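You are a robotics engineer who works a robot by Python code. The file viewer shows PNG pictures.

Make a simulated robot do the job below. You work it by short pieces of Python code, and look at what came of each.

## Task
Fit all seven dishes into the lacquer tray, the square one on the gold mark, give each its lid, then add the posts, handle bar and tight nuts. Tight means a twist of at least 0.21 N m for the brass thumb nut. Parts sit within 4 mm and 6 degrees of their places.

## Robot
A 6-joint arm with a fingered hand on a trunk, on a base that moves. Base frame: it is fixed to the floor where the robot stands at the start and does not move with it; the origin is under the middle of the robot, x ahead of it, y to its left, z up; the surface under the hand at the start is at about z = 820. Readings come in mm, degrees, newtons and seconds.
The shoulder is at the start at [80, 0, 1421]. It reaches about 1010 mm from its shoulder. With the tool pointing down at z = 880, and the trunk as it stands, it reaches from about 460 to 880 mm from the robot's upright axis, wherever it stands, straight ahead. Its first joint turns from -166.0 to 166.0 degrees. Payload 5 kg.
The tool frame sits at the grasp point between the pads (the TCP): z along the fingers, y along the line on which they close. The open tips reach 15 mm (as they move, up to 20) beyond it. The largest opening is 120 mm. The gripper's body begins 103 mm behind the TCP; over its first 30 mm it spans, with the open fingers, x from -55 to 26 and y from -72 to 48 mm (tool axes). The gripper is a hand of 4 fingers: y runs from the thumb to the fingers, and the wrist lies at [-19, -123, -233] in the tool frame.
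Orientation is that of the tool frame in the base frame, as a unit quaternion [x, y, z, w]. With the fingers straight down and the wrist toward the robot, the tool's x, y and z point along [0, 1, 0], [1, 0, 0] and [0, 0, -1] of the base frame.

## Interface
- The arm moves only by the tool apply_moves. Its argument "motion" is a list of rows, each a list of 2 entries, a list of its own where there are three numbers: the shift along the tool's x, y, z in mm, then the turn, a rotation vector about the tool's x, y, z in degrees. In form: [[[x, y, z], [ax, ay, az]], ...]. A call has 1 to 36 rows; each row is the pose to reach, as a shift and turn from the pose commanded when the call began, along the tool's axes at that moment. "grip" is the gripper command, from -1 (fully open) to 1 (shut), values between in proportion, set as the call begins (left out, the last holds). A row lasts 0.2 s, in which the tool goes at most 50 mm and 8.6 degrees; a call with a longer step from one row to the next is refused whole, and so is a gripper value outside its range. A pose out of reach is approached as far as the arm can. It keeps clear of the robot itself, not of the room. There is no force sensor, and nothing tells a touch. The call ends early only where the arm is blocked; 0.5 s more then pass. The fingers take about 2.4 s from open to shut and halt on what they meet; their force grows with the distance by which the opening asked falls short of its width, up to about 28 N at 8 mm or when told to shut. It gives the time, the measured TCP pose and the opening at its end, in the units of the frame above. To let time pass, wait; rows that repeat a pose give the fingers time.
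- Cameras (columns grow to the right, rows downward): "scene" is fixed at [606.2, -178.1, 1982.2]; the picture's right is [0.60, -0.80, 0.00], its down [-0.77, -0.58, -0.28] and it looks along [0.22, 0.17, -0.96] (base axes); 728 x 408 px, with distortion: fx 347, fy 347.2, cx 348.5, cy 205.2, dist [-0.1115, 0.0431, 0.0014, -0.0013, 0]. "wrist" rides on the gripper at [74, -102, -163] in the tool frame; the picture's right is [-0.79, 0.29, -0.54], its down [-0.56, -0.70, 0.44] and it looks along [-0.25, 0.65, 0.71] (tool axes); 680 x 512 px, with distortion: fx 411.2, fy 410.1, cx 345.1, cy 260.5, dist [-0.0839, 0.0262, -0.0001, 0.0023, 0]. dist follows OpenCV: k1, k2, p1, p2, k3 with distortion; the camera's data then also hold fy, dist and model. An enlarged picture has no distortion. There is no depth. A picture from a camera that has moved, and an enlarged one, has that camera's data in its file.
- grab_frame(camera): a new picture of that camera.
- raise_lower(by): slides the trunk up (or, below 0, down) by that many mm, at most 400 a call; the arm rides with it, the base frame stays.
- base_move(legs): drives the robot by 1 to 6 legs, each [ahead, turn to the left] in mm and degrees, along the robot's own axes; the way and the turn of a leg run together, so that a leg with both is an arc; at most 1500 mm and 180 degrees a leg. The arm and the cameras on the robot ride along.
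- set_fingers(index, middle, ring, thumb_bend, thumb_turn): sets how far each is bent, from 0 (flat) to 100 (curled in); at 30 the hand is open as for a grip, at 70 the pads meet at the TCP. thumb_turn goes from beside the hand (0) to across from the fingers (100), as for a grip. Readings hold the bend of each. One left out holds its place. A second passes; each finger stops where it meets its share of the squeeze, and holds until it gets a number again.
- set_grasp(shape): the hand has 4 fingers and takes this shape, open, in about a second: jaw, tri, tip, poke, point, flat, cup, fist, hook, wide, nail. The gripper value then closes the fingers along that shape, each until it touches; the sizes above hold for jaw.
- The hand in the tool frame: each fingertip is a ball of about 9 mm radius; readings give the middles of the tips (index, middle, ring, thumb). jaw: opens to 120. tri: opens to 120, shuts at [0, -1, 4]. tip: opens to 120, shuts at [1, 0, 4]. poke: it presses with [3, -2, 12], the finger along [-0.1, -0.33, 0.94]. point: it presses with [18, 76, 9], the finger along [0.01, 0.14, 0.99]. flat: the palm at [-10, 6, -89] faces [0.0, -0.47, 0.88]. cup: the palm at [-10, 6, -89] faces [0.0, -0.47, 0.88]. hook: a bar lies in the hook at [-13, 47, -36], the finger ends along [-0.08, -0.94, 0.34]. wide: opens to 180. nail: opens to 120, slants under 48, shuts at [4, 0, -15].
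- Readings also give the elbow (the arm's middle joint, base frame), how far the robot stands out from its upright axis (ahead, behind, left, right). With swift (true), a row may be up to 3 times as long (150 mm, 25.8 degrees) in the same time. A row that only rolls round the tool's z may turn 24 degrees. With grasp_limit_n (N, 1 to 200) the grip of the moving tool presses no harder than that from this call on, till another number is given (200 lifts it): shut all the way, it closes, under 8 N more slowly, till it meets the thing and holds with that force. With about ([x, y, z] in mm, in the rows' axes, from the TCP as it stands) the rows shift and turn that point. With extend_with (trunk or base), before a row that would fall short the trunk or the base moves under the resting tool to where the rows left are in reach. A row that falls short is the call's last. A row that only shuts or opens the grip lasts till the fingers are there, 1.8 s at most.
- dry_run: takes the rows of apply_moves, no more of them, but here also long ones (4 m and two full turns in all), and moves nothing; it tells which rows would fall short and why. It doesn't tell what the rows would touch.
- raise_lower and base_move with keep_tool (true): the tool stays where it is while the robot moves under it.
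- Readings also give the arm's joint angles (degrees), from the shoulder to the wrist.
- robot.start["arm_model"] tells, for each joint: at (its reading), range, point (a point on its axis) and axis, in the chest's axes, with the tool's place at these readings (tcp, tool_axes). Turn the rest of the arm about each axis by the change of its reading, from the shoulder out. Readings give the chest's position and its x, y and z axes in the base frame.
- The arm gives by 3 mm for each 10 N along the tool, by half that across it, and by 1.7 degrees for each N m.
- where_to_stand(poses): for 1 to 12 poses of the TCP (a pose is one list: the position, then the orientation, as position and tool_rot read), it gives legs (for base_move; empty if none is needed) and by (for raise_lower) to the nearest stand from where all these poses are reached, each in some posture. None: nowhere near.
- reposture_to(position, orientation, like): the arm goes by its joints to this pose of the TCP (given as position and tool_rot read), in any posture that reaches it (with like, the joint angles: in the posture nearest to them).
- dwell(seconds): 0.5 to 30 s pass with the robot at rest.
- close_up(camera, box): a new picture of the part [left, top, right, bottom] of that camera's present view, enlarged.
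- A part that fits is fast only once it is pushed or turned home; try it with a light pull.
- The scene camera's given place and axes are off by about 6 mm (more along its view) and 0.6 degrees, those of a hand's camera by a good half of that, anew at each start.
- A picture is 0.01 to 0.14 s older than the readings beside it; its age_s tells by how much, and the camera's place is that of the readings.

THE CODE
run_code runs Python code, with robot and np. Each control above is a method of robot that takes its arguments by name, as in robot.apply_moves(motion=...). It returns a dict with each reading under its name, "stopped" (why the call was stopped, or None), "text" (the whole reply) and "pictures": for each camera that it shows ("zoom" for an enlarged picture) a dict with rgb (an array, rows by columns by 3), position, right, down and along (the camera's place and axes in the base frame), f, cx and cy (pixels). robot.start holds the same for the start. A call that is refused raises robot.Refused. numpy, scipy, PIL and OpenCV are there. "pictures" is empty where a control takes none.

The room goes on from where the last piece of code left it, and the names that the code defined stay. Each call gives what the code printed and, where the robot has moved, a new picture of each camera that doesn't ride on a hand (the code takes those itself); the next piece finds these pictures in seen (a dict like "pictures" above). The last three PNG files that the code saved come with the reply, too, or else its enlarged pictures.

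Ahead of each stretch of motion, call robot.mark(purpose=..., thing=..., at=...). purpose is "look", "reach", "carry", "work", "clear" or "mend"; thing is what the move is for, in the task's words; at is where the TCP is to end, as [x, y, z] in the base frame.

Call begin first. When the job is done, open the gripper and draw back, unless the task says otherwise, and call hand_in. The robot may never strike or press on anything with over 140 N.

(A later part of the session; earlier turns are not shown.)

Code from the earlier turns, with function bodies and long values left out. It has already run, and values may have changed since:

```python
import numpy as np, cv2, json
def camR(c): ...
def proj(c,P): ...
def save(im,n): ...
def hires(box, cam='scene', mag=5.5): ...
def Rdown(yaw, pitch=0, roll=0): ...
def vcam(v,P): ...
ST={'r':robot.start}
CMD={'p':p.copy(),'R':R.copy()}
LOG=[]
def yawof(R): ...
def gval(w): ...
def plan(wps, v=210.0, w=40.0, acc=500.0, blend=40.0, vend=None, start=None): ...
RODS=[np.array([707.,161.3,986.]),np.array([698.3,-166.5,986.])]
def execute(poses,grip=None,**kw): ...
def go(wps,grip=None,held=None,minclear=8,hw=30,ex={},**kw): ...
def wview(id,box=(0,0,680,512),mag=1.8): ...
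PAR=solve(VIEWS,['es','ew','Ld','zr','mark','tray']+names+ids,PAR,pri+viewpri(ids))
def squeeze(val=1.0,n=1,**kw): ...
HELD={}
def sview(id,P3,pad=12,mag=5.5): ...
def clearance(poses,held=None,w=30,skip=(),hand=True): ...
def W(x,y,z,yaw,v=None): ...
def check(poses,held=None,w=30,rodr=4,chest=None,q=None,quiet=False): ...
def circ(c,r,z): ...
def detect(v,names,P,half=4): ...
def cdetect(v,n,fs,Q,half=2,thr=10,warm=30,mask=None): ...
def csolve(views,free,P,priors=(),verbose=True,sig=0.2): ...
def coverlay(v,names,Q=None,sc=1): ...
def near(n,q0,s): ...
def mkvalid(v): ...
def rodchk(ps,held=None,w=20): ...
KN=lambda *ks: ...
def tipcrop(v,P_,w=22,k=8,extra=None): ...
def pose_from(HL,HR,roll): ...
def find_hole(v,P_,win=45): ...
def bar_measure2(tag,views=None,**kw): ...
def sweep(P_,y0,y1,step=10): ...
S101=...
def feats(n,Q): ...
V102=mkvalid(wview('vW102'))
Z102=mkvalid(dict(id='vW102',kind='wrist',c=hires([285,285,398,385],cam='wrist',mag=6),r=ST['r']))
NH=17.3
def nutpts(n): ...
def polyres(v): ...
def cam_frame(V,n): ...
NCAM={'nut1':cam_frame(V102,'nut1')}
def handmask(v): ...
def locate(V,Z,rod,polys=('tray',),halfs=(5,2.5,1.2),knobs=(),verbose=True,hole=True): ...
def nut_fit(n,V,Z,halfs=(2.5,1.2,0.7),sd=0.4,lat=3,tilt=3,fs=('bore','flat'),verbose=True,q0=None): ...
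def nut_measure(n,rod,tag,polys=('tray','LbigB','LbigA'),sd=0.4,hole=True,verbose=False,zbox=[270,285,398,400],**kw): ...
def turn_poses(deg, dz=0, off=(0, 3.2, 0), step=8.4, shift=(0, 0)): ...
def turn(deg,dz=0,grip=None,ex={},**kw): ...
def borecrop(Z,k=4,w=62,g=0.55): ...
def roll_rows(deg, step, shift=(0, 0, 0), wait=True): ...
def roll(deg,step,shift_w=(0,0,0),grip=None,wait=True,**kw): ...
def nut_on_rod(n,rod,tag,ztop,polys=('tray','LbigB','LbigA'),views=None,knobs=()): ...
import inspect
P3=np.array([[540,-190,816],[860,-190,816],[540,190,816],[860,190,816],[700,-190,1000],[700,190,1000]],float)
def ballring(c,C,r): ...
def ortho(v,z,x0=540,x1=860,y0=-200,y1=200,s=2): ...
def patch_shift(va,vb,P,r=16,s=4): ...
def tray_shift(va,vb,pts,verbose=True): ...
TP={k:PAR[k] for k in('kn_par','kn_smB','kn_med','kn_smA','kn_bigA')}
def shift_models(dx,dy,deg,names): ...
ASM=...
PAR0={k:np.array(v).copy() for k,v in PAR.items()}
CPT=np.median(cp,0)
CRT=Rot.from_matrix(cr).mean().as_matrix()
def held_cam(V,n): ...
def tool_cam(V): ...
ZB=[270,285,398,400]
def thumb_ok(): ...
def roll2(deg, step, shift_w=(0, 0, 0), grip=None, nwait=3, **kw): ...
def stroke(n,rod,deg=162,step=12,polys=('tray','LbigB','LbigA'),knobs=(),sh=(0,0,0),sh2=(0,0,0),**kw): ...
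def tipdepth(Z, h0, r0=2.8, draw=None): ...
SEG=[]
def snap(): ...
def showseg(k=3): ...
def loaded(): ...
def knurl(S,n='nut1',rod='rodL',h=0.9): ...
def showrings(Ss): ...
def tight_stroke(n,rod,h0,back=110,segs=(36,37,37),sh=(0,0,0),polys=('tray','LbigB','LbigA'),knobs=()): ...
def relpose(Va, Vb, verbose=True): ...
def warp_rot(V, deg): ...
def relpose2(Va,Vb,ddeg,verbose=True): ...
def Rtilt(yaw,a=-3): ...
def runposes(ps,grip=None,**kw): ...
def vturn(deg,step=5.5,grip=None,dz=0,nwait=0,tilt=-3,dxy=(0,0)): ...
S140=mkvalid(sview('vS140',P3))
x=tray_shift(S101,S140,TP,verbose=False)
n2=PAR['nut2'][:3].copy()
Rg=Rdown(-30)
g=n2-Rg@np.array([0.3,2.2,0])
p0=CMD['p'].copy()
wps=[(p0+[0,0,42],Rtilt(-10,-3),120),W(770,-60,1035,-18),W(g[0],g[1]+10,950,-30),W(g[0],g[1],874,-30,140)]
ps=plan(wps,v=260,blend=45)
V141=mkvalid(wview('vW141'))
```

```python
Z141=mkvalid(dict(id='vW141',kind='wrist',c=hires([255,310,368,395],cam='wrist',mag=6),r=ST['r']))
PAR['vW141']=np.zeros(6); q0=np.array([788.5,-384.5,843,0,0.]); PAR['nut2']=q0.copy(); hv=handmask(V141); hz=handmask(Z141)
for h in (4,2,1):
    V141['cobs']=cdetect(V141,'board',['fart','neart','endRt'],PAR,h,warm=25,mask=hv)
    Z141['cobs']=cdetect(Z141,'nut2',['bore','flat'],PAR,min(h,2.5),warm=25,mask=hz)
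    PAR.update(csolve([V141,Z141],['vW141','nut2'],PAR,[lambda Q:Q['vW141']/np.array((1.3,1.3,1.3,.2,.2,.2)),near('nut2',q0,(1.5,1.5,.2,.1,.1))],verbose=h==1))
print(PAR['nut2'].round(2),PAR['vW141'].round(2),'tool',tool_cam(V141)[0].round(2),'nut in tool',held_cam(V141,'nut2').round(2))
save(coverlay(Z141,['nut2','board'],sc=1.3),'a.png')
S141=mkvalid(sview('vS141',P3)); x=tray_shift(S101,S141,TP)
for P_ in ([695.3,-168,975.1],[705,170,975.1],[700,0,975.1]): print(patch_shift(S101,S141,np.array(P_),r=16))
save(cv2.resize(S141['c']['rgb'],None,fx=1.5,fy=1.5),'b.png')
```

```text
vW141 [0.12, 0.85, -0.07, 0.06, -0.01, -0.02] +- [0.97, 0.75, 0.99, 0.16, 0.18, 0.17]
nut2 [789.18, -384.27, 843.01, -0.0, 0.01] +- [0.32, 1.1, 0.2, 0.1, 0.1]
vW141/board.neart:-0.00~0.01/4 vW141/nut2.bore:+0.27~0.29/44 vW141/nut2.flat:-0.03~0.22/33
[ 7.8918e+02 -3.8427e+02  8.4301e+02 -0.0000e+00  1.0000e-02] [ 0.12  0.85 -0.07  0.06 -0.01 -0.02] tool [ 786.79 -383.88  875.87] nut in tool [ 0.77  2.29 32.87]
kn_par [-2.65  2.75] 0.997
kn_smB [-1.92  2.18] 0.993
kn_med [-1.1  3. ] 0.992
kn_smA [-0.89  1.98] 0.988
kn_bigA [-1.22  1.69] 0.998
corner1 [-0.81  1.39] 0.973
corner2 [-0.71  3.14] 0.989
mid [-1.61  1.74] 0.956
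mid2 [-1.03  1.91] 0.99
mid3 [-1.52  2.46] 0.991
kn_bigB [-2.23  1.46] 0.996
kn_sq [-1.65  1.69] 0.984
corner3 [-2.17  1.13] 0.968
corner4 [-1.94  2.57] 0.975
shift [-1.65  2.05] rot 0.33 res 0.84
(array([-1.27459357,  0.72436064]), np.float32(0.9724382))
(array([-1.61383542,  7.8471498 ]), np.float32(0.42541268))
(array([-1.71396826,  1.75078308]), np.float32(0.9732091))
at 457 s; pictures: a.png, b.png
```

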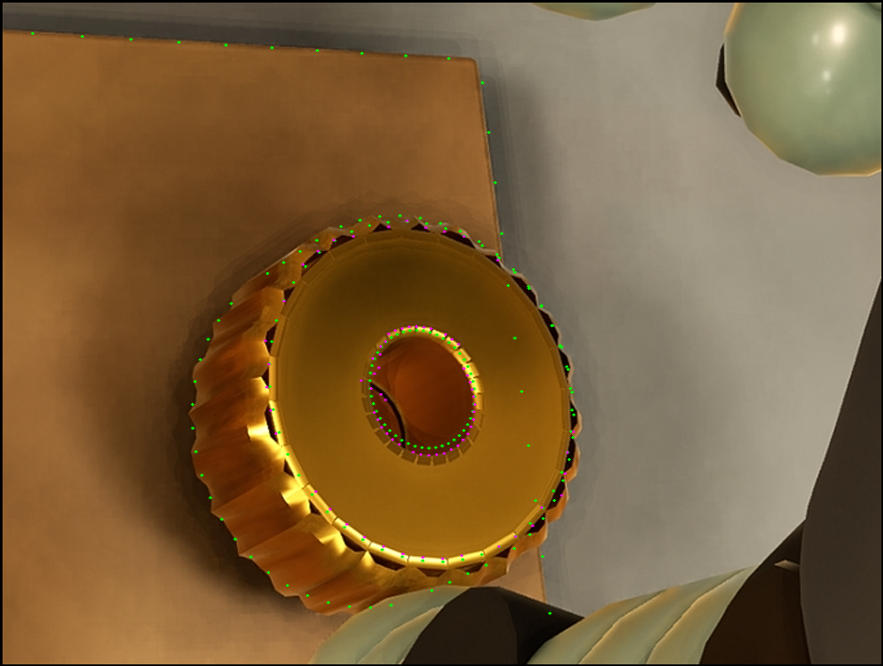

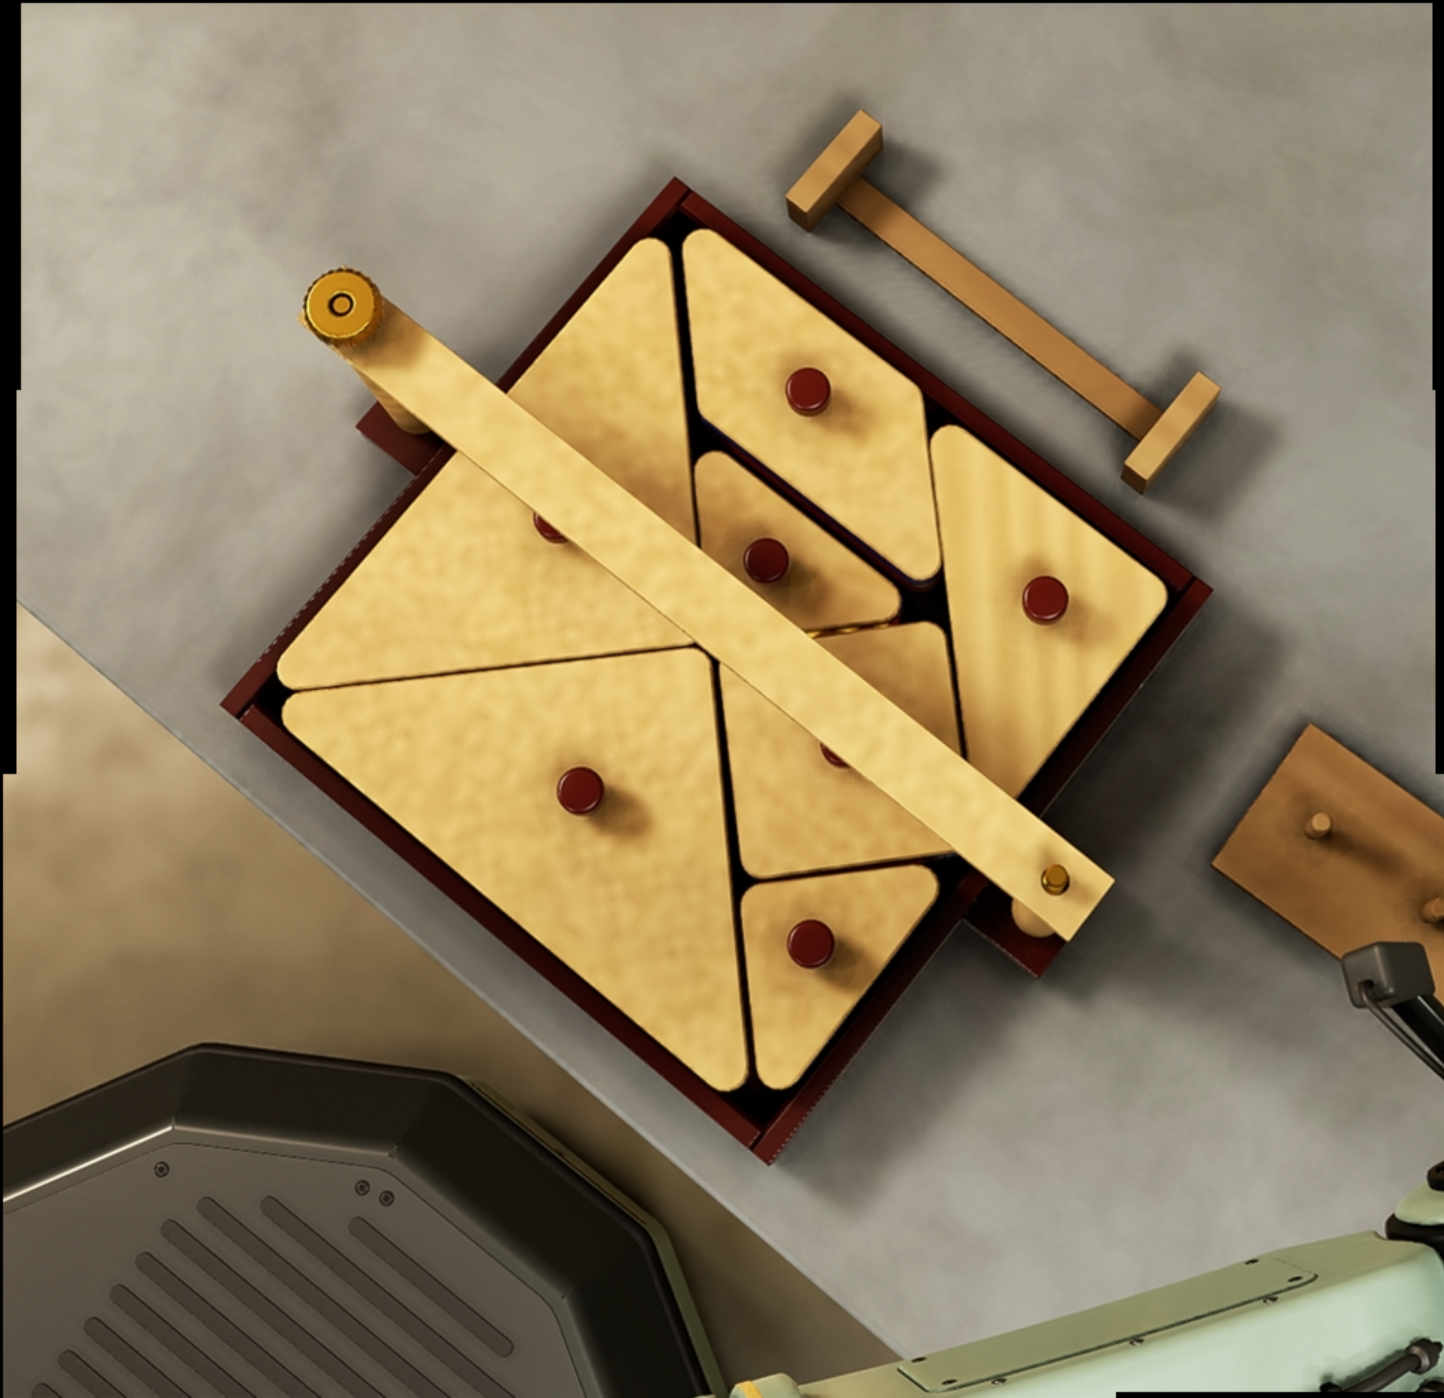

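```python
p0=CMD['p'].copy()
ps=plan([(p0+[0.2,0.3,-32.3],CMD['R'],70)]); print(len(ps))
r=execute(ps); print(r['fingertips'])
r=squeeze(1.0,n=2,grasp_limit_n=16)
V142=mkvalid(wview('vW142')); Z142=mkvalid(dict(id='vW142',kind='wrist',c=hires(ZB,cam='wrist',mag=6),r=ST['r']))
PAR['vW142']=np.zeros(6); q0=PAR['nut2'].copy(); hv=handmask(V142); hz=handmask(Z142)
for h in (3,1.5,0.8):
    V142['cobs']=cdetect(V142,'board',['fart','neart','endRt'],PAR,h,warm=10,thr=10,mask=hv)
    Z142['cobs']=cdetect(Z142,'nut2',['bore','flat'],PAR,min(h,2.5),warm=25,mask=hz)
    PAR.update(csolve([V142,Z142],['vW142','nut2'],PAR,[lambda Q:Q['vW142']/np.array((1.3,1.3,1.3,.2,.2,.2)),near('nut2',q0,(1.,1.,.3,1.5,1.5))],verbose=h<1))
print(PAR['nut2'].round(2),PAR['vW142'].round(2),'tool',tool_cam(V142)[0].round(2),'nut in tool',held_cam(V142,'nut2').round(2),cam_frame(V142,'nut2'))
save(coverlay(Z142,['nut2','board'],sc=1.3),'a.png'); save(coverlay(V142,['board'],sc=1),'b.png')
```

```text
3
t=458.3 p=[ 789.4 -384.6  845.7] yaw=-29.59 err=[ 2.8 -1.2  4. ] [ 0.06 -0.1   0.41] w=42.8 chest=[158.9, 1.6, 1560.0] q=[38.4, 31.7, 0.0, 37.5, 9.8, -33.0, -15.1] stopped=None
[[10.9, 29.6, 5.3], [-11.8, 30.3, 5.3], [-33.6, -9.6, -66.1], [-0.3, -31.7, 3.8]]
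t=459.2 p=[ 788.  -384.8  845.4] yaw=-29.74 err=[ 1.4 -1.4  3.7] [0.24 0.27 0.26] w=20.5 chest=[158.8, 1.6, 1559.9] q=[38.4, 31.8, 0.0, 37.7, 9.6, -33.4, -14.9] stopped=None
[[11.0, 17.7, 4.8], [-11.9, 17.0, 5.0], [-33.6, -9.6, -66.1], [0.2, -27.6, 4.4]] [64.0, 64.0, 95.0, 61.0, 100.0]
vW142 [0.62, 0.68, -0.48, 0.07, 0.0, 0.07] +- [0.83, 0.69, 1.03, 0.16, 0.17, 0.16]
nut2 [785.34, -383.6, 842.92, -1.03, 0.04] +- [0.3, 0.81, 0.3, 1.1, 1.22]
vW142/board.neart:-0.05~0.07/14 vW142/board.endRt:+1.08~1.08/1 vW142/nut2.bore:+0.09~0.19/37 vW142/nut2.flat:+0.02~0.17/21
[ 7.8534e+02 -3.8360e+02  8.4292e+02 -1.0300e+00  4.0000e-02] [ 0.62  0.68 -0.48  0.07  0.    0.07] tool [ 787.26 -384.84  846.1 ] nut in tool [ 0.12 -2.26  3.2 ] (array([ -4.9641635 ,  45.99927738, 204.23379175]), array([ 0.52632937, -0.44310722, -0.7256951 ]))
at 459 s; pictures: scene, a.png, b.png
```

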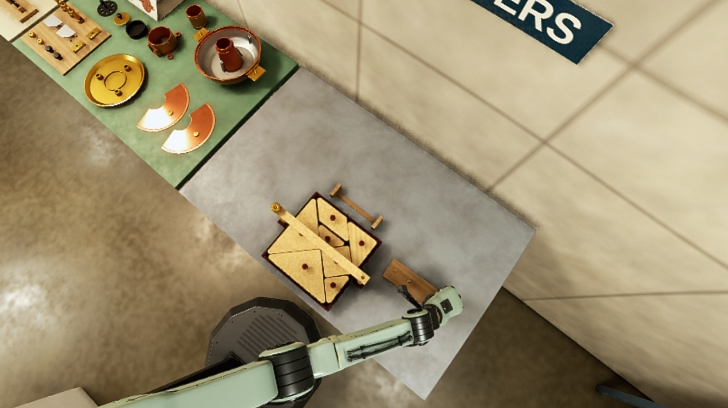

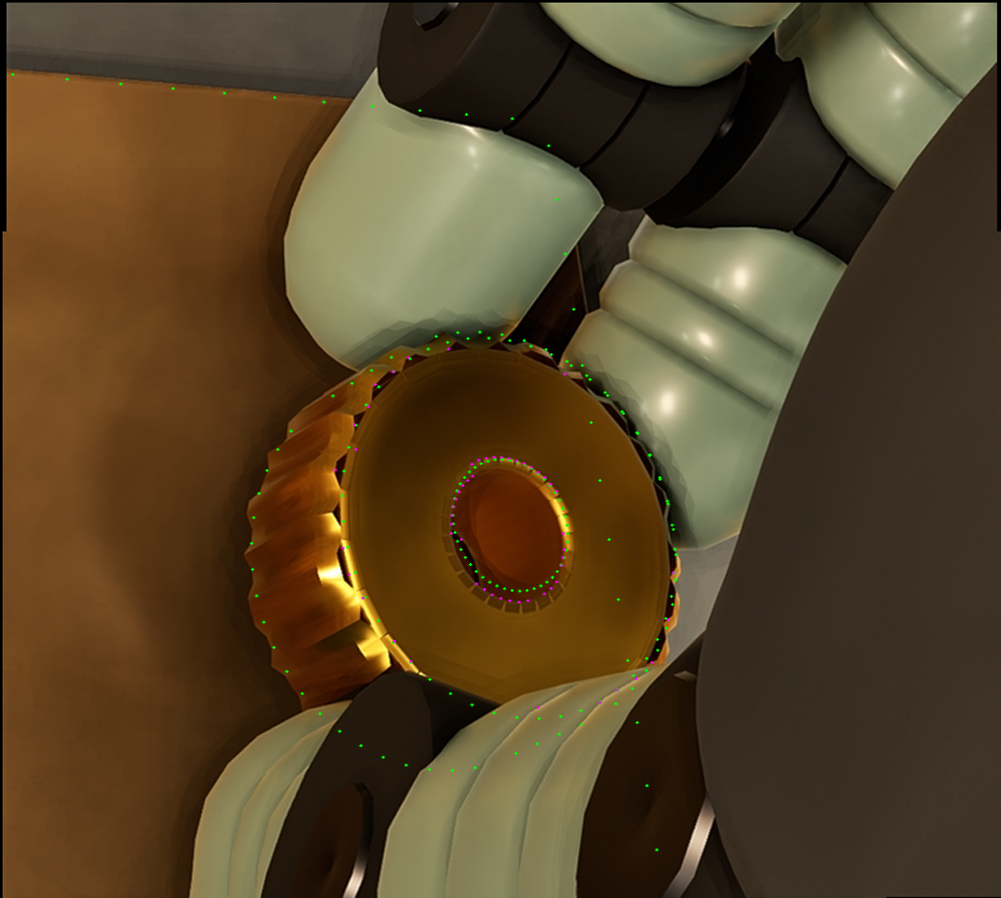

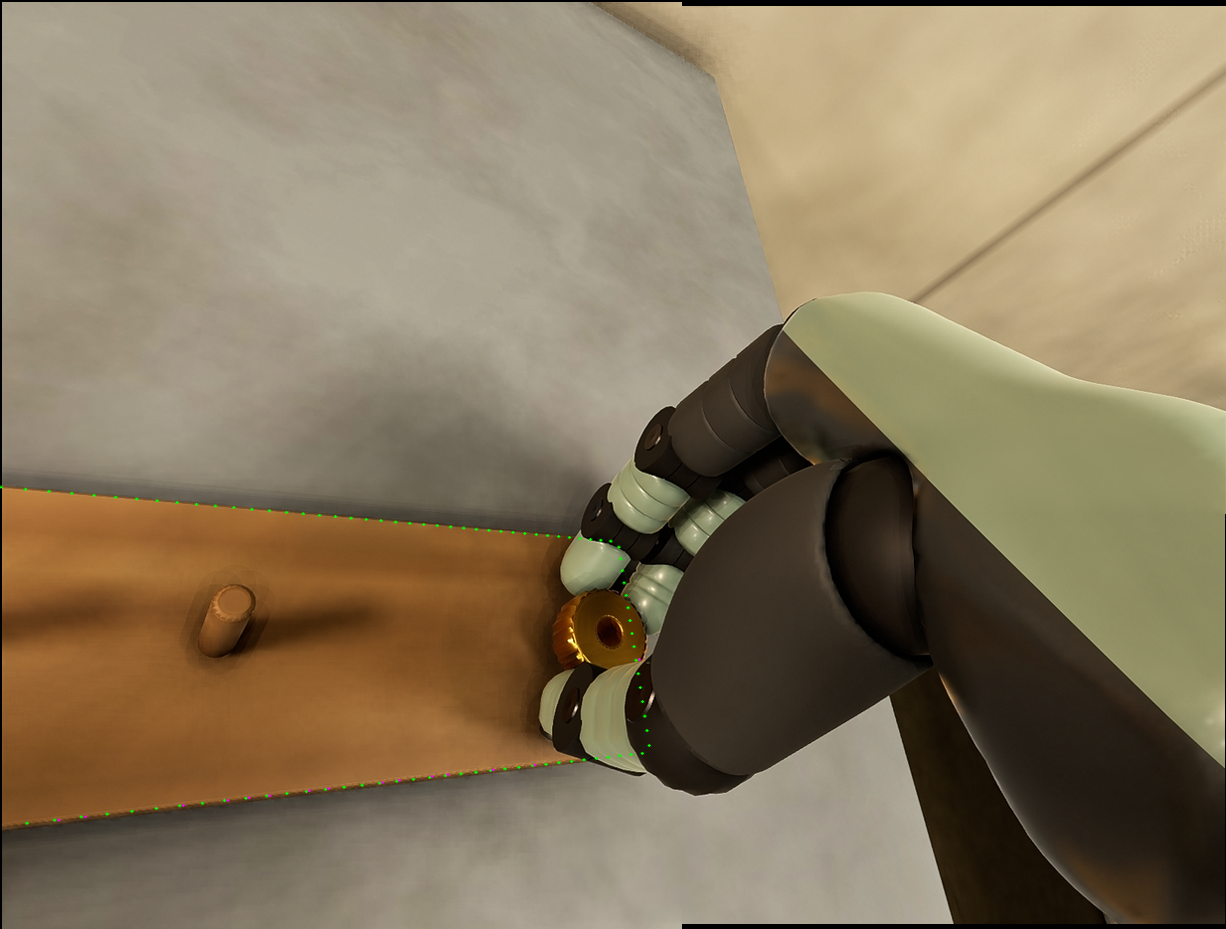

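```python
r=robot.grab_frame(camera='wrist'); print(r['text'][:700])
for h in (1.2,0.7):
    Z142['cobs']=cdetect(Z142,'nut2',['bore','flat'],PAR,h,warm=25,mask=hz)
    PAR.update(csolve([Z142],['nut2'],PAR,[near('nut2',q0,(5.,5.,1.,8,8))],verbose=h<1))
print(held_cam(V142,'nut2').round(2))
save(np.concatenate([Z102['c']['rgb'][:690,:765],Z142['c']['rgb'][:690,:765]],1),'a.png'); print(V102['r']['fingertips'])
```

```text
taken
nut2 [785.25, -383.39, 843.07, -1.57, 0.32] +- [0.29, 0.6, 0.89, 1.47, 2.15]
vW142/nut2.bore:+0.12~0.23/38 vW142/nut2.flat:-0.03~0.18/22
[ 0.26 -2.45  3.05]
Traceback (most recent call last):
  File "code226", line 6, in <module>
    save(np.concatenate([Z102['c']['rgb'][:690,:765],Z142['c']['rgb'][:690,:765]],1),'a.png'); print(V102['r']['fingertips'])
         ~~~~~~~~~~~~~~^^^^^^^^^^^^^^^^^^^^^^^^^^^^^^^^^^^^^^^^^^^^^^^^^^^^^^^^^^^^^
ValueError: all the input array dimensions except for the concatenation axis must match exactly, but along dimension 0, the array at index 0 has size 600 and the array at index 1 has size 690
at 459 s; pictures: none, as the robot has not moved
```

```python
def onto(c1,c0):
    k=c0['f']/c1['f']; M=np.array([[k,0,c0['cx']-k*c1['cx']],[0,k,c0['cy']-k*c1['cy']]]); return cv2.warpAffine(c1['rgb'],M,c0['rgb'].shape[1::-1],flags=cv2.INTER_CUBIC)
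im=np.concatenate([onto(Z102['c'],Z142['c']),Z142['c']['rgb']],1); save((255*(im/255.)**0.75).astype(np.uint8),'a.png'); print(V102['r']['fingertips'],V102['r']['width'],V102['r']['bend'])
```

```text
[[11.1, 20.3, 5.6], [-10.5, 20.3, 3.9], [-34.6, -4.4, -78.3], [1.5, -17.2, 2.3]] 23.4 [63.0, 63.0, 100.0, 62.0, 100.0]
at 459 s; pictures: a.png
```

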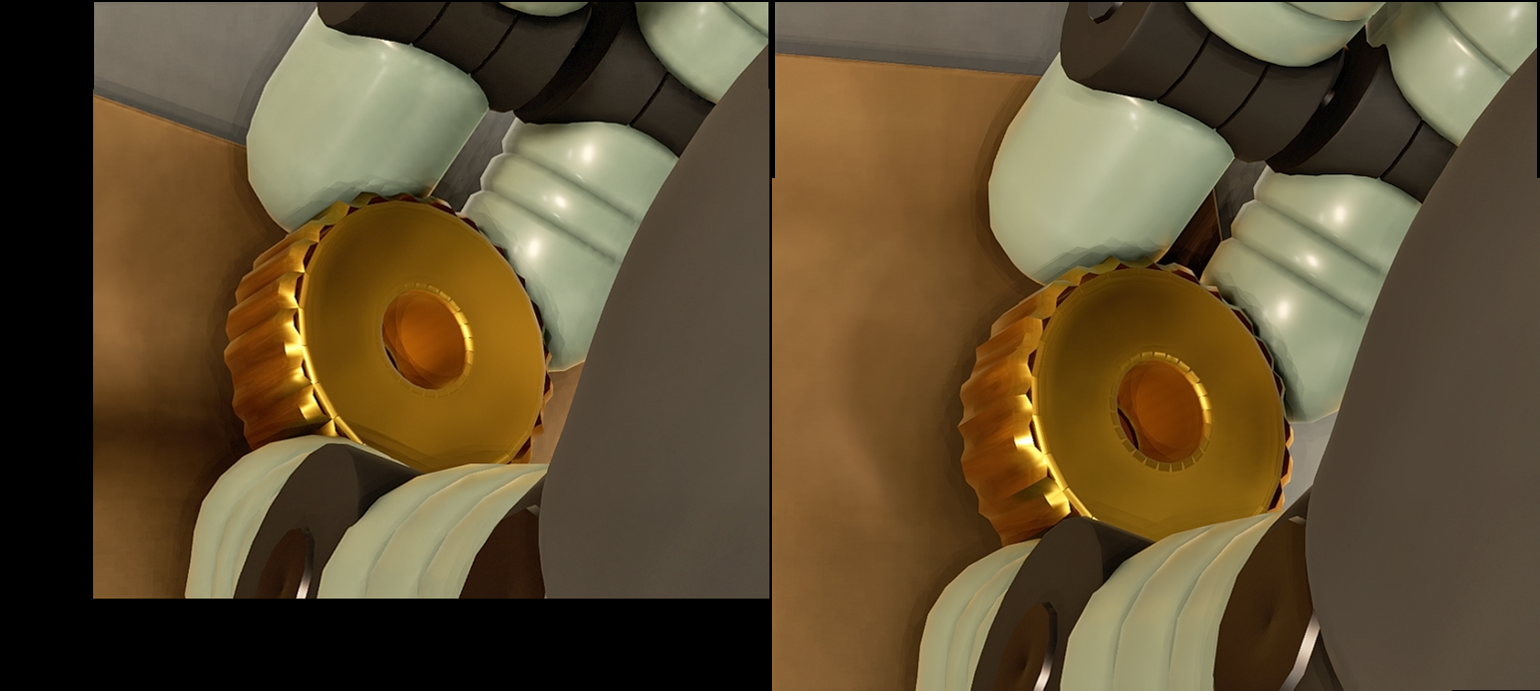

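```python
NCAM['nut2']=cam_frame(V142,'nut2')
robot.mark(purpose='carry',thing='brass thumb nut',at=[694.6,-159.3,1000])
p0=CMD['p'].copy(); r=execute([(p0+[0,0,z],CMD['R']) for z in (4,10,18)]); print(r['fingertips'])
V143=mkvalid(wview('vW143')); Z143=mkvalid(dict(id='vW143',kind='wrist',c=hires(ZB,cam='wrist',mag=6),r=ST['r'])); PAR['vW143']=np.zeros(6)
C,R=nut_fit('nut2',V143,Z143,halfs=(4,2.5,1.2,0.7),sd=0.7,lat=4,tilt=5); print(PAR['nut2'].round(1),held_cam(V143,'nut2').round(2))
im=np.concatenate([Z142['c']['rgb'],coverlay(Z143,['nut2'],sc=1)[:691,:770]],1); save(im,'a.png')
```

```text
t=460.5 p=[ 788.4 -383.8  861. ] yaw=-29.74 err=[ 1.8 -0.4  1.3] [ 0.11 -0.2   0.26] w=14.5 chest=[160.0, -0.3, 1560.0] q=[38.3, 29.2, 0.0, 45.1, 8.5, -37.9, -13.5] stopped=None
[[11.8, 14.3, 4.5], [-10.0, 14.0, 5.1], [-33.0, -6.4, -75.2], [0.1, -21.6, 4.9]]
nut2 [786.4, -383.15, 859.06, -0.92, 2.35] +- [0.23, 0.46, 0.67, 1.46, 2.04]
vW143/nut2.bore:-0.01~0.06/43 vW143/nut2.flat:+0.11~0.16/13
[ 786.4 -383.2  859.1   -0.9    2.3] [ 0.09 -0.98  2.83]
at 460 s; pictures: scene, a.png
```

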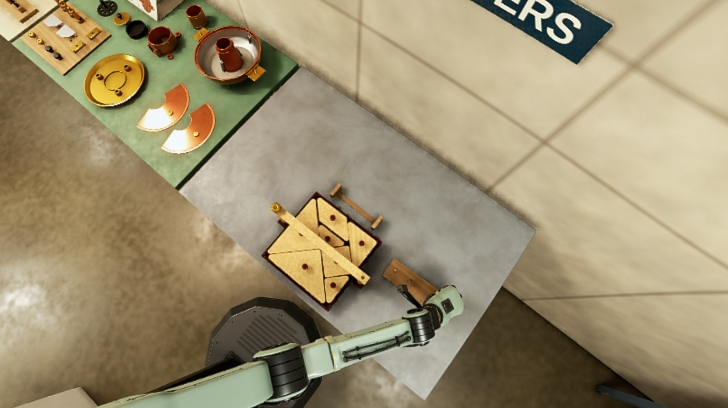

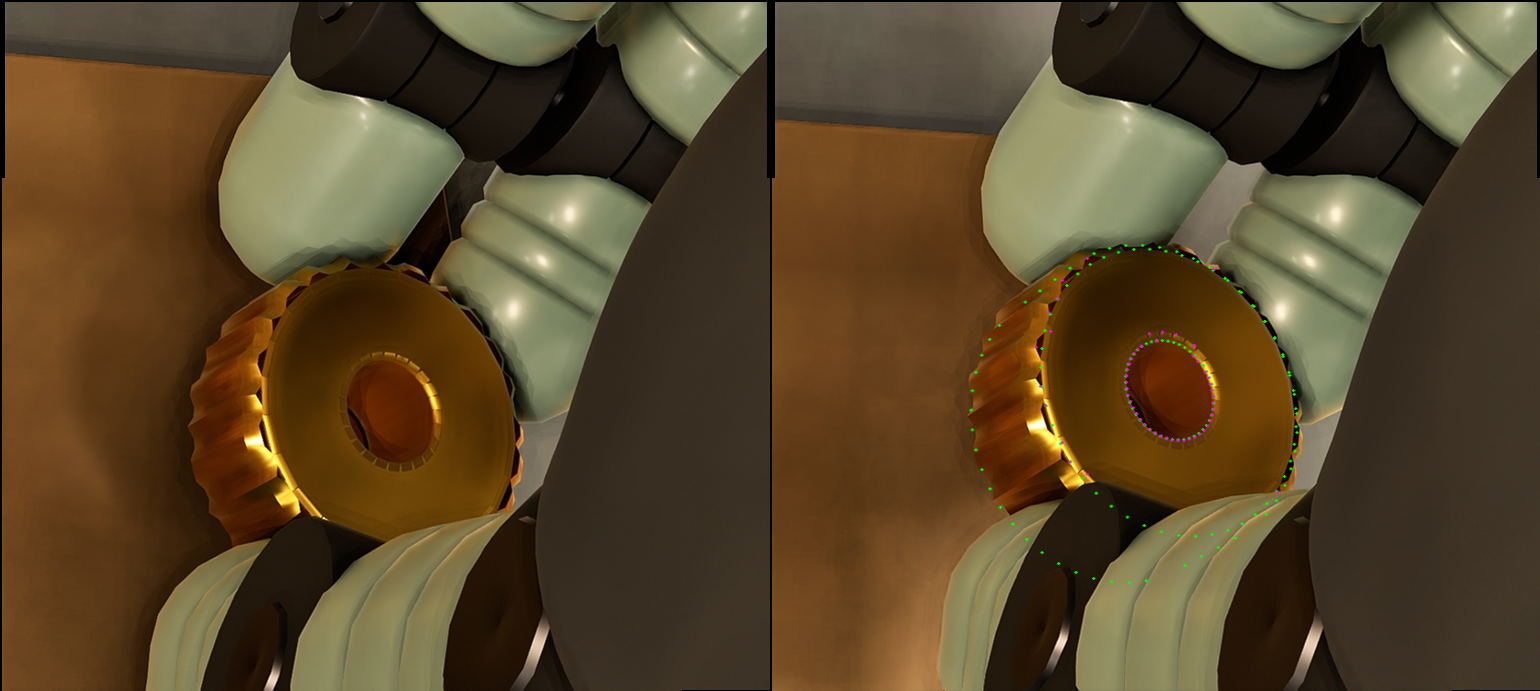

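```python
NCAM['nut2']=cam_frame(V143,'nut2'); HELD['nut2']=(held_cam(V143,'nut2'),HELD['nut2'][1])
PAR['bar']=PAR['barF']=PAR0['barF']+np.array([-1.7,1.0,0,0,0,0.1])
Rg=Rdown(60); g=PAR['rodR'][:3]-Rg@np.array([0.1,-1.0,0]); p0=CMD['p'].copy()
wps=[(p0+[-10,25,110],Rdown(-15)),W(g[0]+25,g[1]-55,1042,42),W(g[0],g[1],1040,60),W(g[0],g[1],1018,60,70)]
ps=plan(wps,v=230,blend=40); held=nutpts('nut2'); print(len(ps),check(ps,held,w=20)[:2],clearance(ps,held,w=20),rodchk(ps,held,w=20))
print([tuple(p.round().astype(int).tolist()) for p,R in ps])
r=go(wps,v=230,blend=40,held=held,hw=20,minclear=2)
V144,Z144=nut_measure('nut2','rodR','144',polys=('tray','LsmA','LbigA')); print(held_cam(V144,'nut2').round(2),tool_cam(V144)[0].round(1))
save(coverlay(V144,['bar','rodR'],sc=1),'a.png')
```

```text
check n=15 ikerr=0.0 rodclear=7 elbowclear=331 qmin=[  34.   17.   50.    9. -108.  -82.] qmax=[ 40.  28.  93.  39. -41. -15.] dq=10
   armclear 138
15 (np.float64(0.0198848765980583), np.float64(6.654867739181816)) {'board': (26.4, 0), 'nut2': (9.4, 0), 'bar': (22.4, 14), 'postR': (32.6, 14)} [[np.float64(271.7), np.float64(13.7)], [np.float64(306.8), np.float64(6.7)]]
[(785, -380, 873), (783, -373, 905), (778, -362, 948), (771, -345, 976), (764, -325, 986), (756, -305, 996), (748, -285, 1006), (740, -265, 1016), (733, -245, 1026), (725, -225, 1036), (716, -204, 1041), (705, -180, 1041), (698, -164, 1039), (695, -159, 1029), (695, -159, 1018)]
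check n=15 ikerr=0.0 rodclear=7 elbowclear=331 qmin=[  34.   17.   50.    9. -108.  -82.] qmax=[ 40.  28.  93.  39. -41. -15.] dq=10
   armclear 138
t=464.1 p=[ 695.8 -158.6 1016.9] yaw=59.98 err=[ 0.6 -0.1 -1.1] [ 0.03  0.11 -0.02] w=14.9 chest=[159.7, -0.1, 1560.1] q=[33.8, 17.6, 0.0, 90.3, 38.7, -106.6, -81.8] stopped=None
bottom-tip [-0.11 -2.52  6.2 ] top-tip [-0.44 -2.18 23.5 ] tilt [-1.1 -1.1] held [ 0.4 -2.2  1.2] cam [ -4.2   45.22 204.74] tool [ 695.6 -159.8 1016.3] 59.89 view [-0.8  1.5 -0.3 -0.  -0.2 -0.1] [[12.0, 14.2, 5.0], [-10.0, 14.0, 5.1], [-33.0, -5.2, -78.3], [0.2, -23.1, 4.2]]
[-0.17 -1.17  2.79] [ 694.6 -160.4 1017.9]
at 464 s; pictures: scene, b.png, a.png
```

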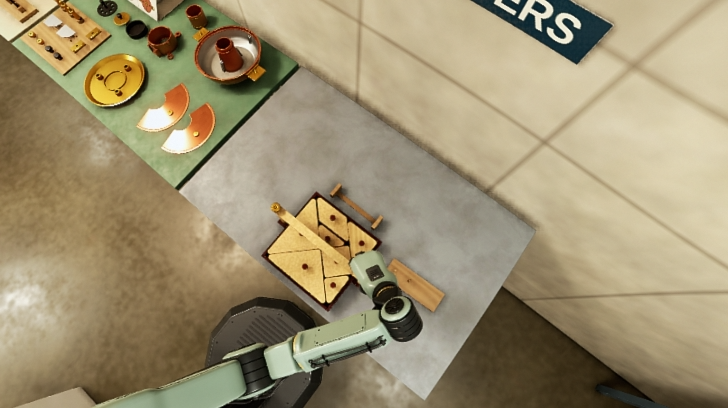

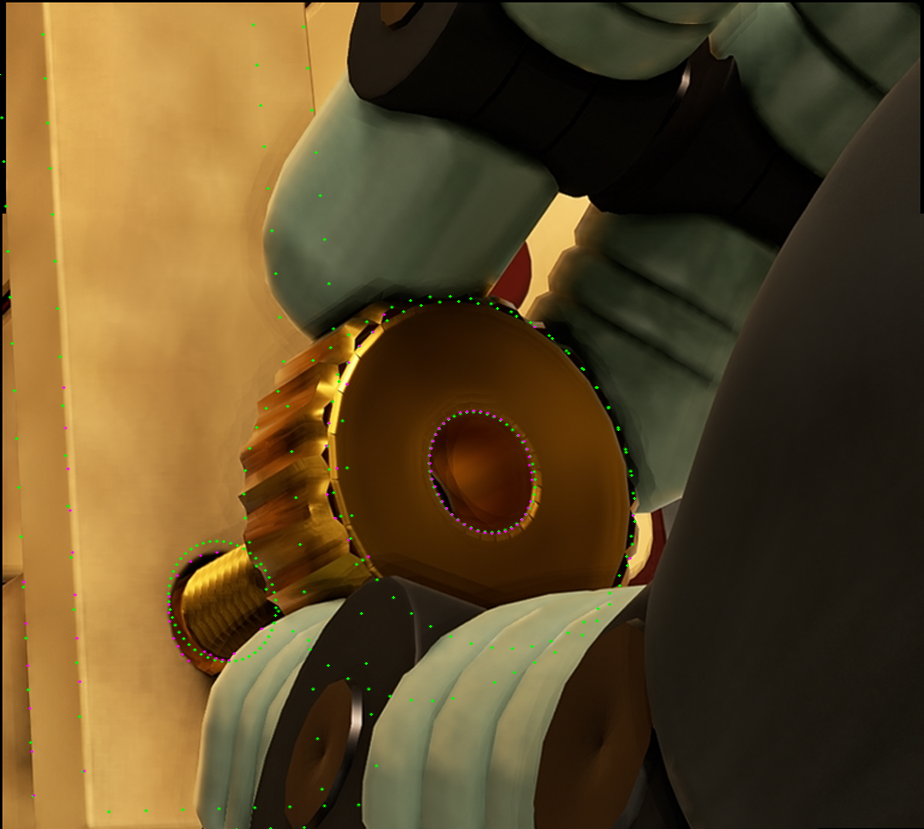

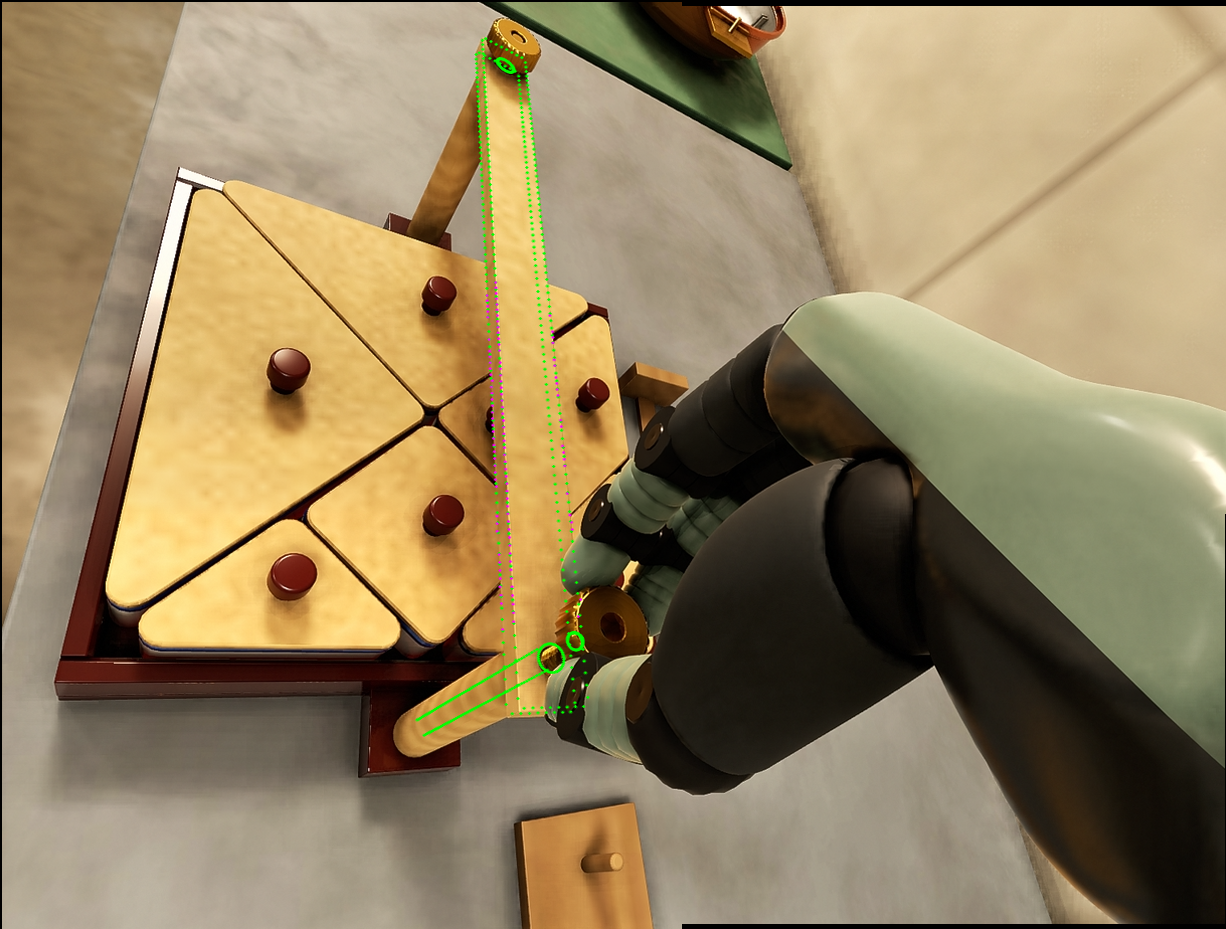

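```python
print('tip',patch_shift(S101,S141,PAR0['rodR'][:3],r=4.5,s=8))
for P_ in ([682.5,-176.5,975.1],[708,-177.5,975.1]): print('corner',patch_shift(S101,S141,np.array(P_),r=7,s=6))
print(PAR['rodR'][:3]-PAR0['rodR'][:3])
save(np.concatenate([tipcrop(S101,PAR0['rodR'][:3],w=45,k=7),tipcrop(S141,PAR['rodR'][:3],w=45,k=7)],1),'a.png')
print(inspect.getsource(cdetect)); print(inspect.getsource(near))
import re
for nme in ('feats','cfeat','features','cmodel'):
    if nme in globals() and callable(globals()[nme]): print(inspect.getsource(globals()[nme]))
```

```text
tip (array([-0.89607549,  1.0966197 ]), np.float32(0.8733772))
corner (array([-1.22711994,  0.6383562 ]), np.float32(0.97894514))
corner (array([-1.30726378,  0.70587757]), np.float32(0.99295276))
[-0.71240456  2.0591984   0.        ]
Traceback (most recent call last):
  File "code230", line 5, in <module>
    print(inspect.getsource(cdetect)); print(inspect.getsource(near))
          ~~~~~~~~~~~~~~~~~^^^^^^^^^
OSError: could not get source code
at 464 s; pictures: a.png
```

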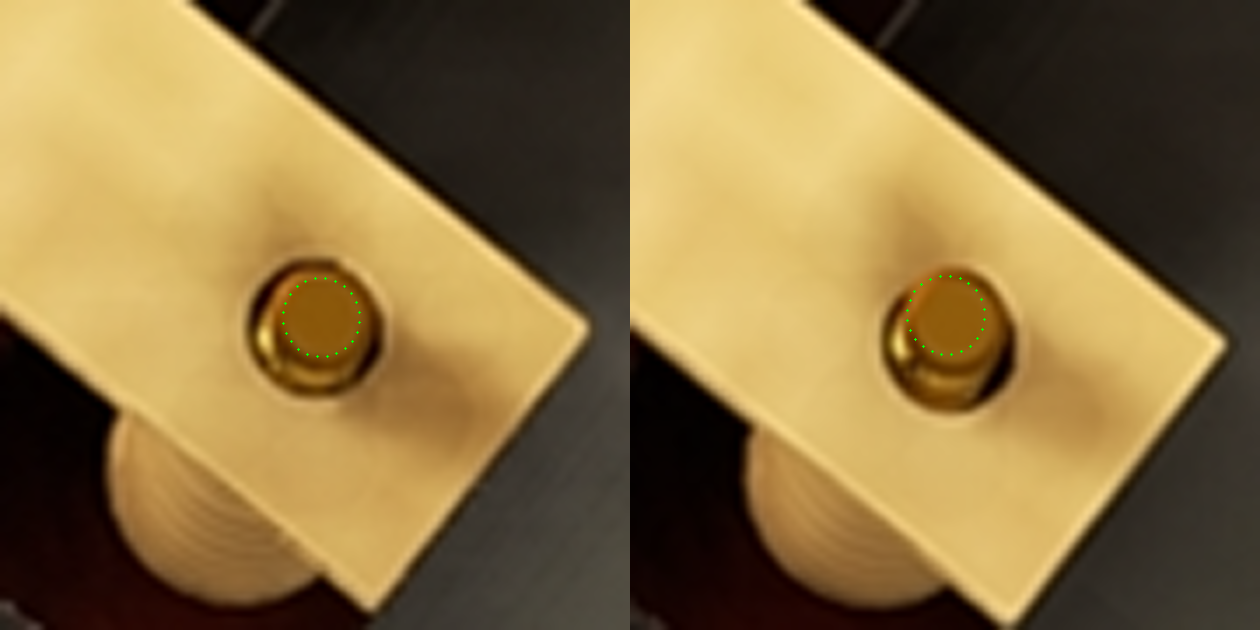

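```python
PAR['rodR']=np.array([694.8,-159.8,991.6,0,0]); RODS[1]=PAR['rodR'][:3].copy()
PAR['bar']=PAR['barF']=PAR0['barF']+np.array([-1.7,0.67,0,0,0,0.15])
def locate2(V,Z,hole=True,polys=('tray',),knobs=('bigA','smA','sq','bigB'),keep=False,verbose=False):
    i=V['id']; hm=handmask(Z); hv=handmask(V)
    if not keep: PAR[i]=np.zeros(6)
    for h in (4,2.5,1.6,1.0):
        c=vcam(V,PAR); side='near' if c['position'][0]<PAR['rodR'][0]-13 else ('far' if c['position'][0]>PAR['rodR'][0]+13 else None)
        V['cobs']=cdetect(V,'bar',[('fart',-150,150),('neart',-150,150)]+([(side+'b',-150,150)] if side else []),PAR,h,warm=40,thr=14,mask=hv)+sum([cdetect(V,m,fs,PAR,min(h,3),warm=10,thr=30,mask=hv) for m,fs in KN(*knobs).items()],[])
        Z['cobs']=[]
        if h<3:
            cz=vcam(Z,PAR); Cn=cz['position']+camR(cz).T@NCAM['cur'][0]
            hull=cv2.convexHull(proj(cz,np.r_[circ(Cn,14.5,Cn[2]+1),circ(Cn,14.5,Cn[2]-12),circ(Cn,9,Cn[2]-18)]).astype(np.float32))
            rod=cv2.convexHull(proj(cz,np.r_[circ(PAR['rodR'],4.2,991.6),circ(PAR['rodR'],4.2,979)]).astype(np.float32))
            mk=lambda p:hm(p) and cv2.pointPolygonTest(hull,(float(p[0]),float(p[1])),False)<0 and cv2.pointPolygonTest(rod,(float(p[0]),float(p[1])),False)<0
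            Z['cobs']=cdetect(Z,'bar',[('fart',-175,-130),('neart',-175,-130),'endRt']+([(side+'b',-175,-130)] if side else [])+(['boreR'] if hole else []),PAR,min(h,1.6),warm=40,thr=14,mask=mk)
        V['obs']=detect(V,list(polys),PAR,half=min(h,3)); pr=polyres(V)
        PAR.update(csolve([V,Z],[i],PAR,[lambda Q:Q[i]/np.array((1.5,1.5,1.5,.25,.25,.25)),pr],verbose=verbose and h==1.0))
    Z['bobs']=Z['cobs']
def nut2_measure(tag,views=None,hole=True,verbose=False,sd=0.4):
    n='nut2'
    V,Z=views or (mkvalid(wview('vW'+tag)),mkvalid(dict(id='vW'+tag,kind='wrist',c=hires([262,290,390,412],cam='wrist',mag=6),r=ST['r']))); NCAM['cur']=NCAM[n]
    locate2(V,Z,hole=hole,verbose=verbose); C,R=nut_fit(n,V,Z,sd=sd,verbose=verbose)
    print('bottom-tip',(C-R[:,2]*NH-PAR['rodR'][:3]).round(2),'top-tip',(C-PAR['rodR'][:3]).round(2),'tilt',PAR[n][3:].round(1),'held',held_cam(V,n).round(1),'tcp',tool_cam(V)[0].round(1),'view',PAR[V['id']].round(1),V['r']['fingertips'])
    im=coverlay(Z,[n,'bar'],sc=1.2); cz=vcam(Z,PAR)
    for z in (977,980,983):
        for p in proj(cz,circ(PAR['rodR'],3.95,z))*1.2: cv2.circle(im,tuple(p.round().astype(int).tolist()),1,(0,255,255),-1)
    save(im,'b.png'); return V,Z
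V144,Z144=nut2_measure('144',verbose=True); save(coverlay(V144,['bar','kn_bigA','kn_smA','kn_sq','kn_bigB'],sc=1),'a.png')
```

```text
vW144 [-1.23, 0.3, -0.41, -0.02, -0.25, 0.05] +- [0.21, 0.39, 0.32, 0.06, 0.05, 0.04]
vW144/bar.fart:+0.07~0.09/65 vW144/bar.neart:+0.00~0.03/96 vW144/bar.nearb:+0.10~0.12/70 vW144/kn_bigA.topfar:+0.02~0.09/22 vW144/kn_bigA.bot:+0.24~0.27/14 vW144/kn_smA.topfar:+0.19~0.19/20 vW144/kn_smA.bot:-0.04~0.07/20 vW144/kn_sq.topfar:-0.18~0.18/18 vW144/kn_sq.bot:+0.25~0.25/13 vW144/kn_bigB.topfar:+0.03~0.06/21 vW144/kn_bigB.bot:-0.06~0.06/14 vW144/bar.neart:-0.12~0.12/14 vW144/bar.endRt:-0.00~0.01/3 vW144/bar.nearb:-0.05~0.05/13 vW144/bar.boreR:+0.06~0.07/11
nut2 [693.92, -160.6, 1015.66, -0.97, -1.09] +- [0.28, 0.15, 0.39, 1.75, 1.24]
vW144/nut2.bore:+0.01~0.07/46 vW144/nut2.flat:+0.00~0.11/12
bottom-tip [-0.55 -1.1   6.77] top-tip [-0.88 -0.8  24.06] tilt [-1.  -1.1] held [-0.1 -1.2  2.8] tcp [ 694.4 -159.5 1018.5] view [-1.2  0.3 -0.4 -0.  -0.2  0. ] [[12.0, 14.2, 5.0], [-10.0, 14.0, 5.1], [-33.0, -5.2, -78.3], [0.2, -23.1, 4.2]]
at 464 s; pictures: b.png, a.png
```

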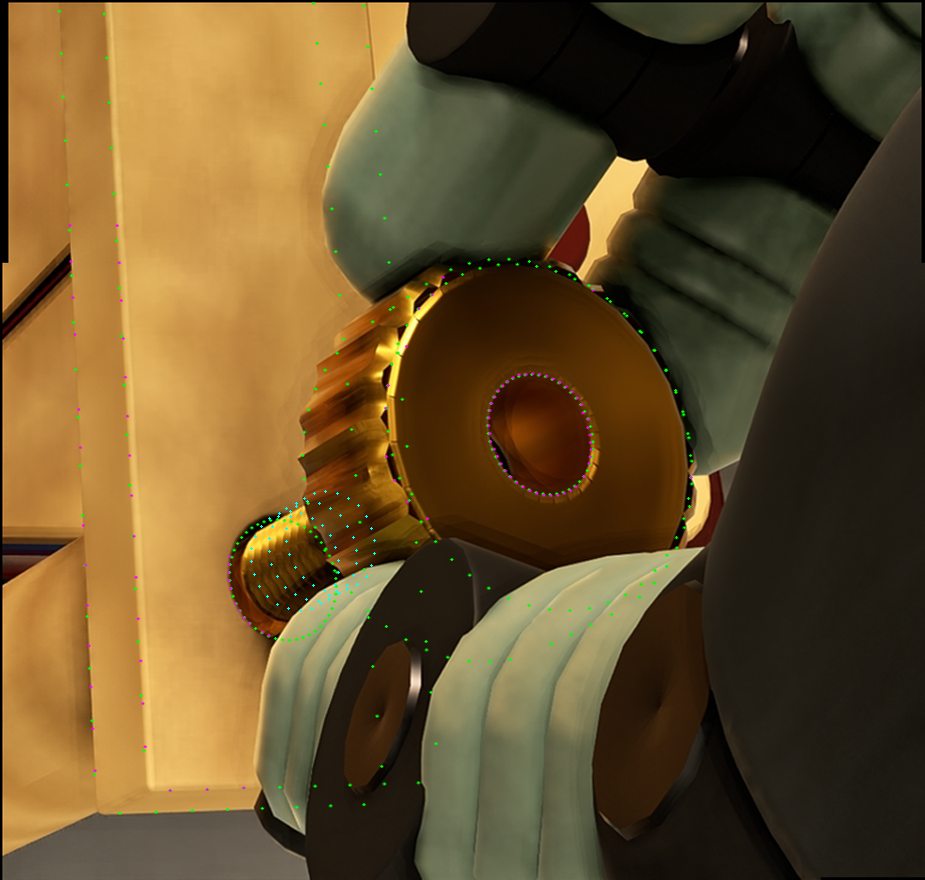

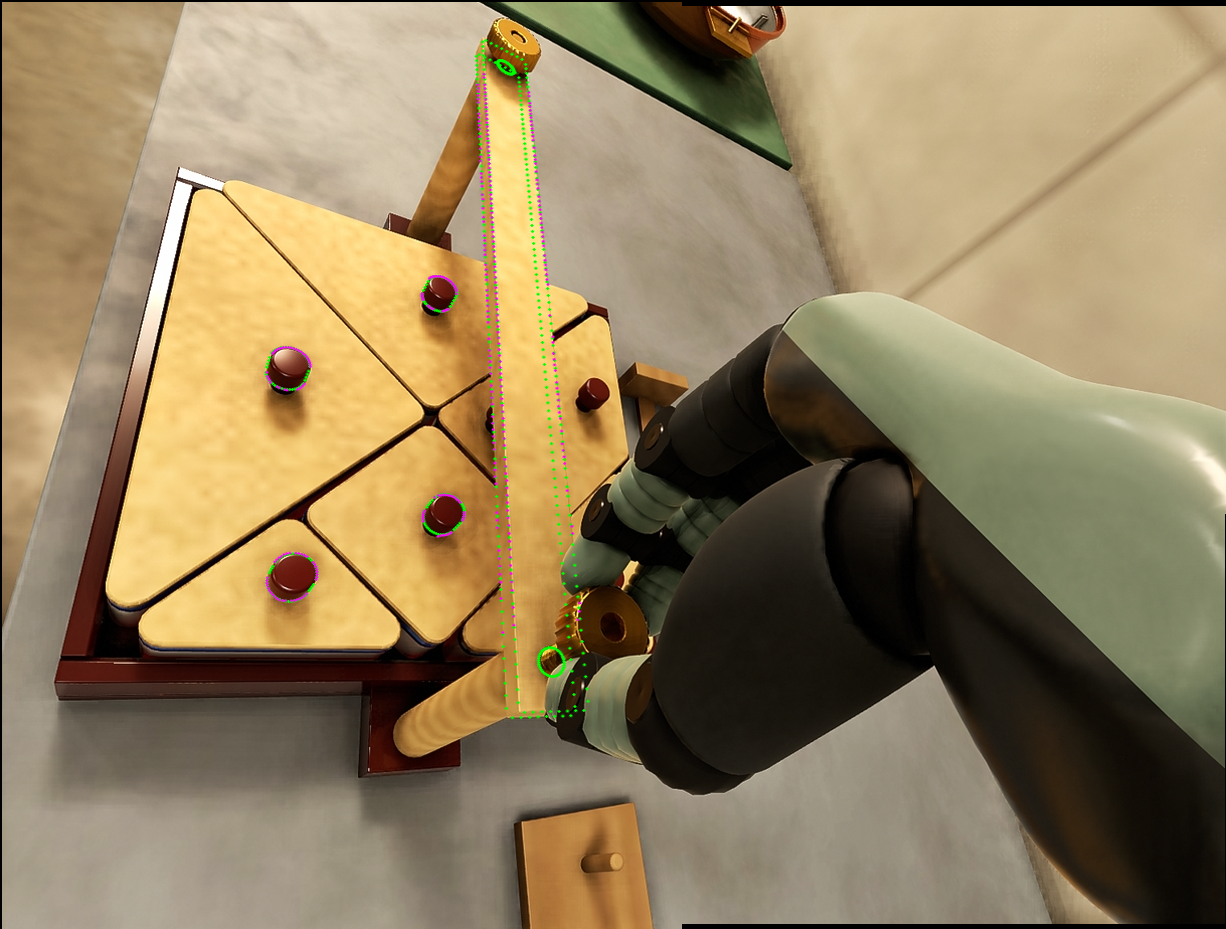

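```python
p0=CMD['p'].copy(); r=execute([(p0+[0.6,0.9,-2.5],CMD['R']),(p0+[0.6,0.9,-4.8],CMD['R'])])
V145,Z145=nut2_measure('145')
```

```text
t=464.8 p=[ 696.5 -157.9 1012.3] yaw=59.87 err=[ 0.7 -0.3 -0.9] [ 0.03  0.11 -0.13] w=14.9 chest=[159.8, 0.0, 1560.0] q=[33.7, 17.5, 0.0, 89.7, 38.5, -105.9, -82.1] stopped=None
bottom-tip [0.35 0.15 2.56] top-tip [1.000e-02 5.500e-01 1.986e+01] tilt [-1.3 -1.1] held [-0.2 -1.1  2.8] tcp [ 695.2 -158.2 1014.2] view [-1.7 -0.  -0.5 -0.1 -0.2  0.1] [[12.0, 14.2, 5.0], [-10.0, 14.0, 5.1], [-33.0, -5.2, -78.3], [0.2, -23.1, 4.2]]
at 465 s; pictures: scene, b.png
```

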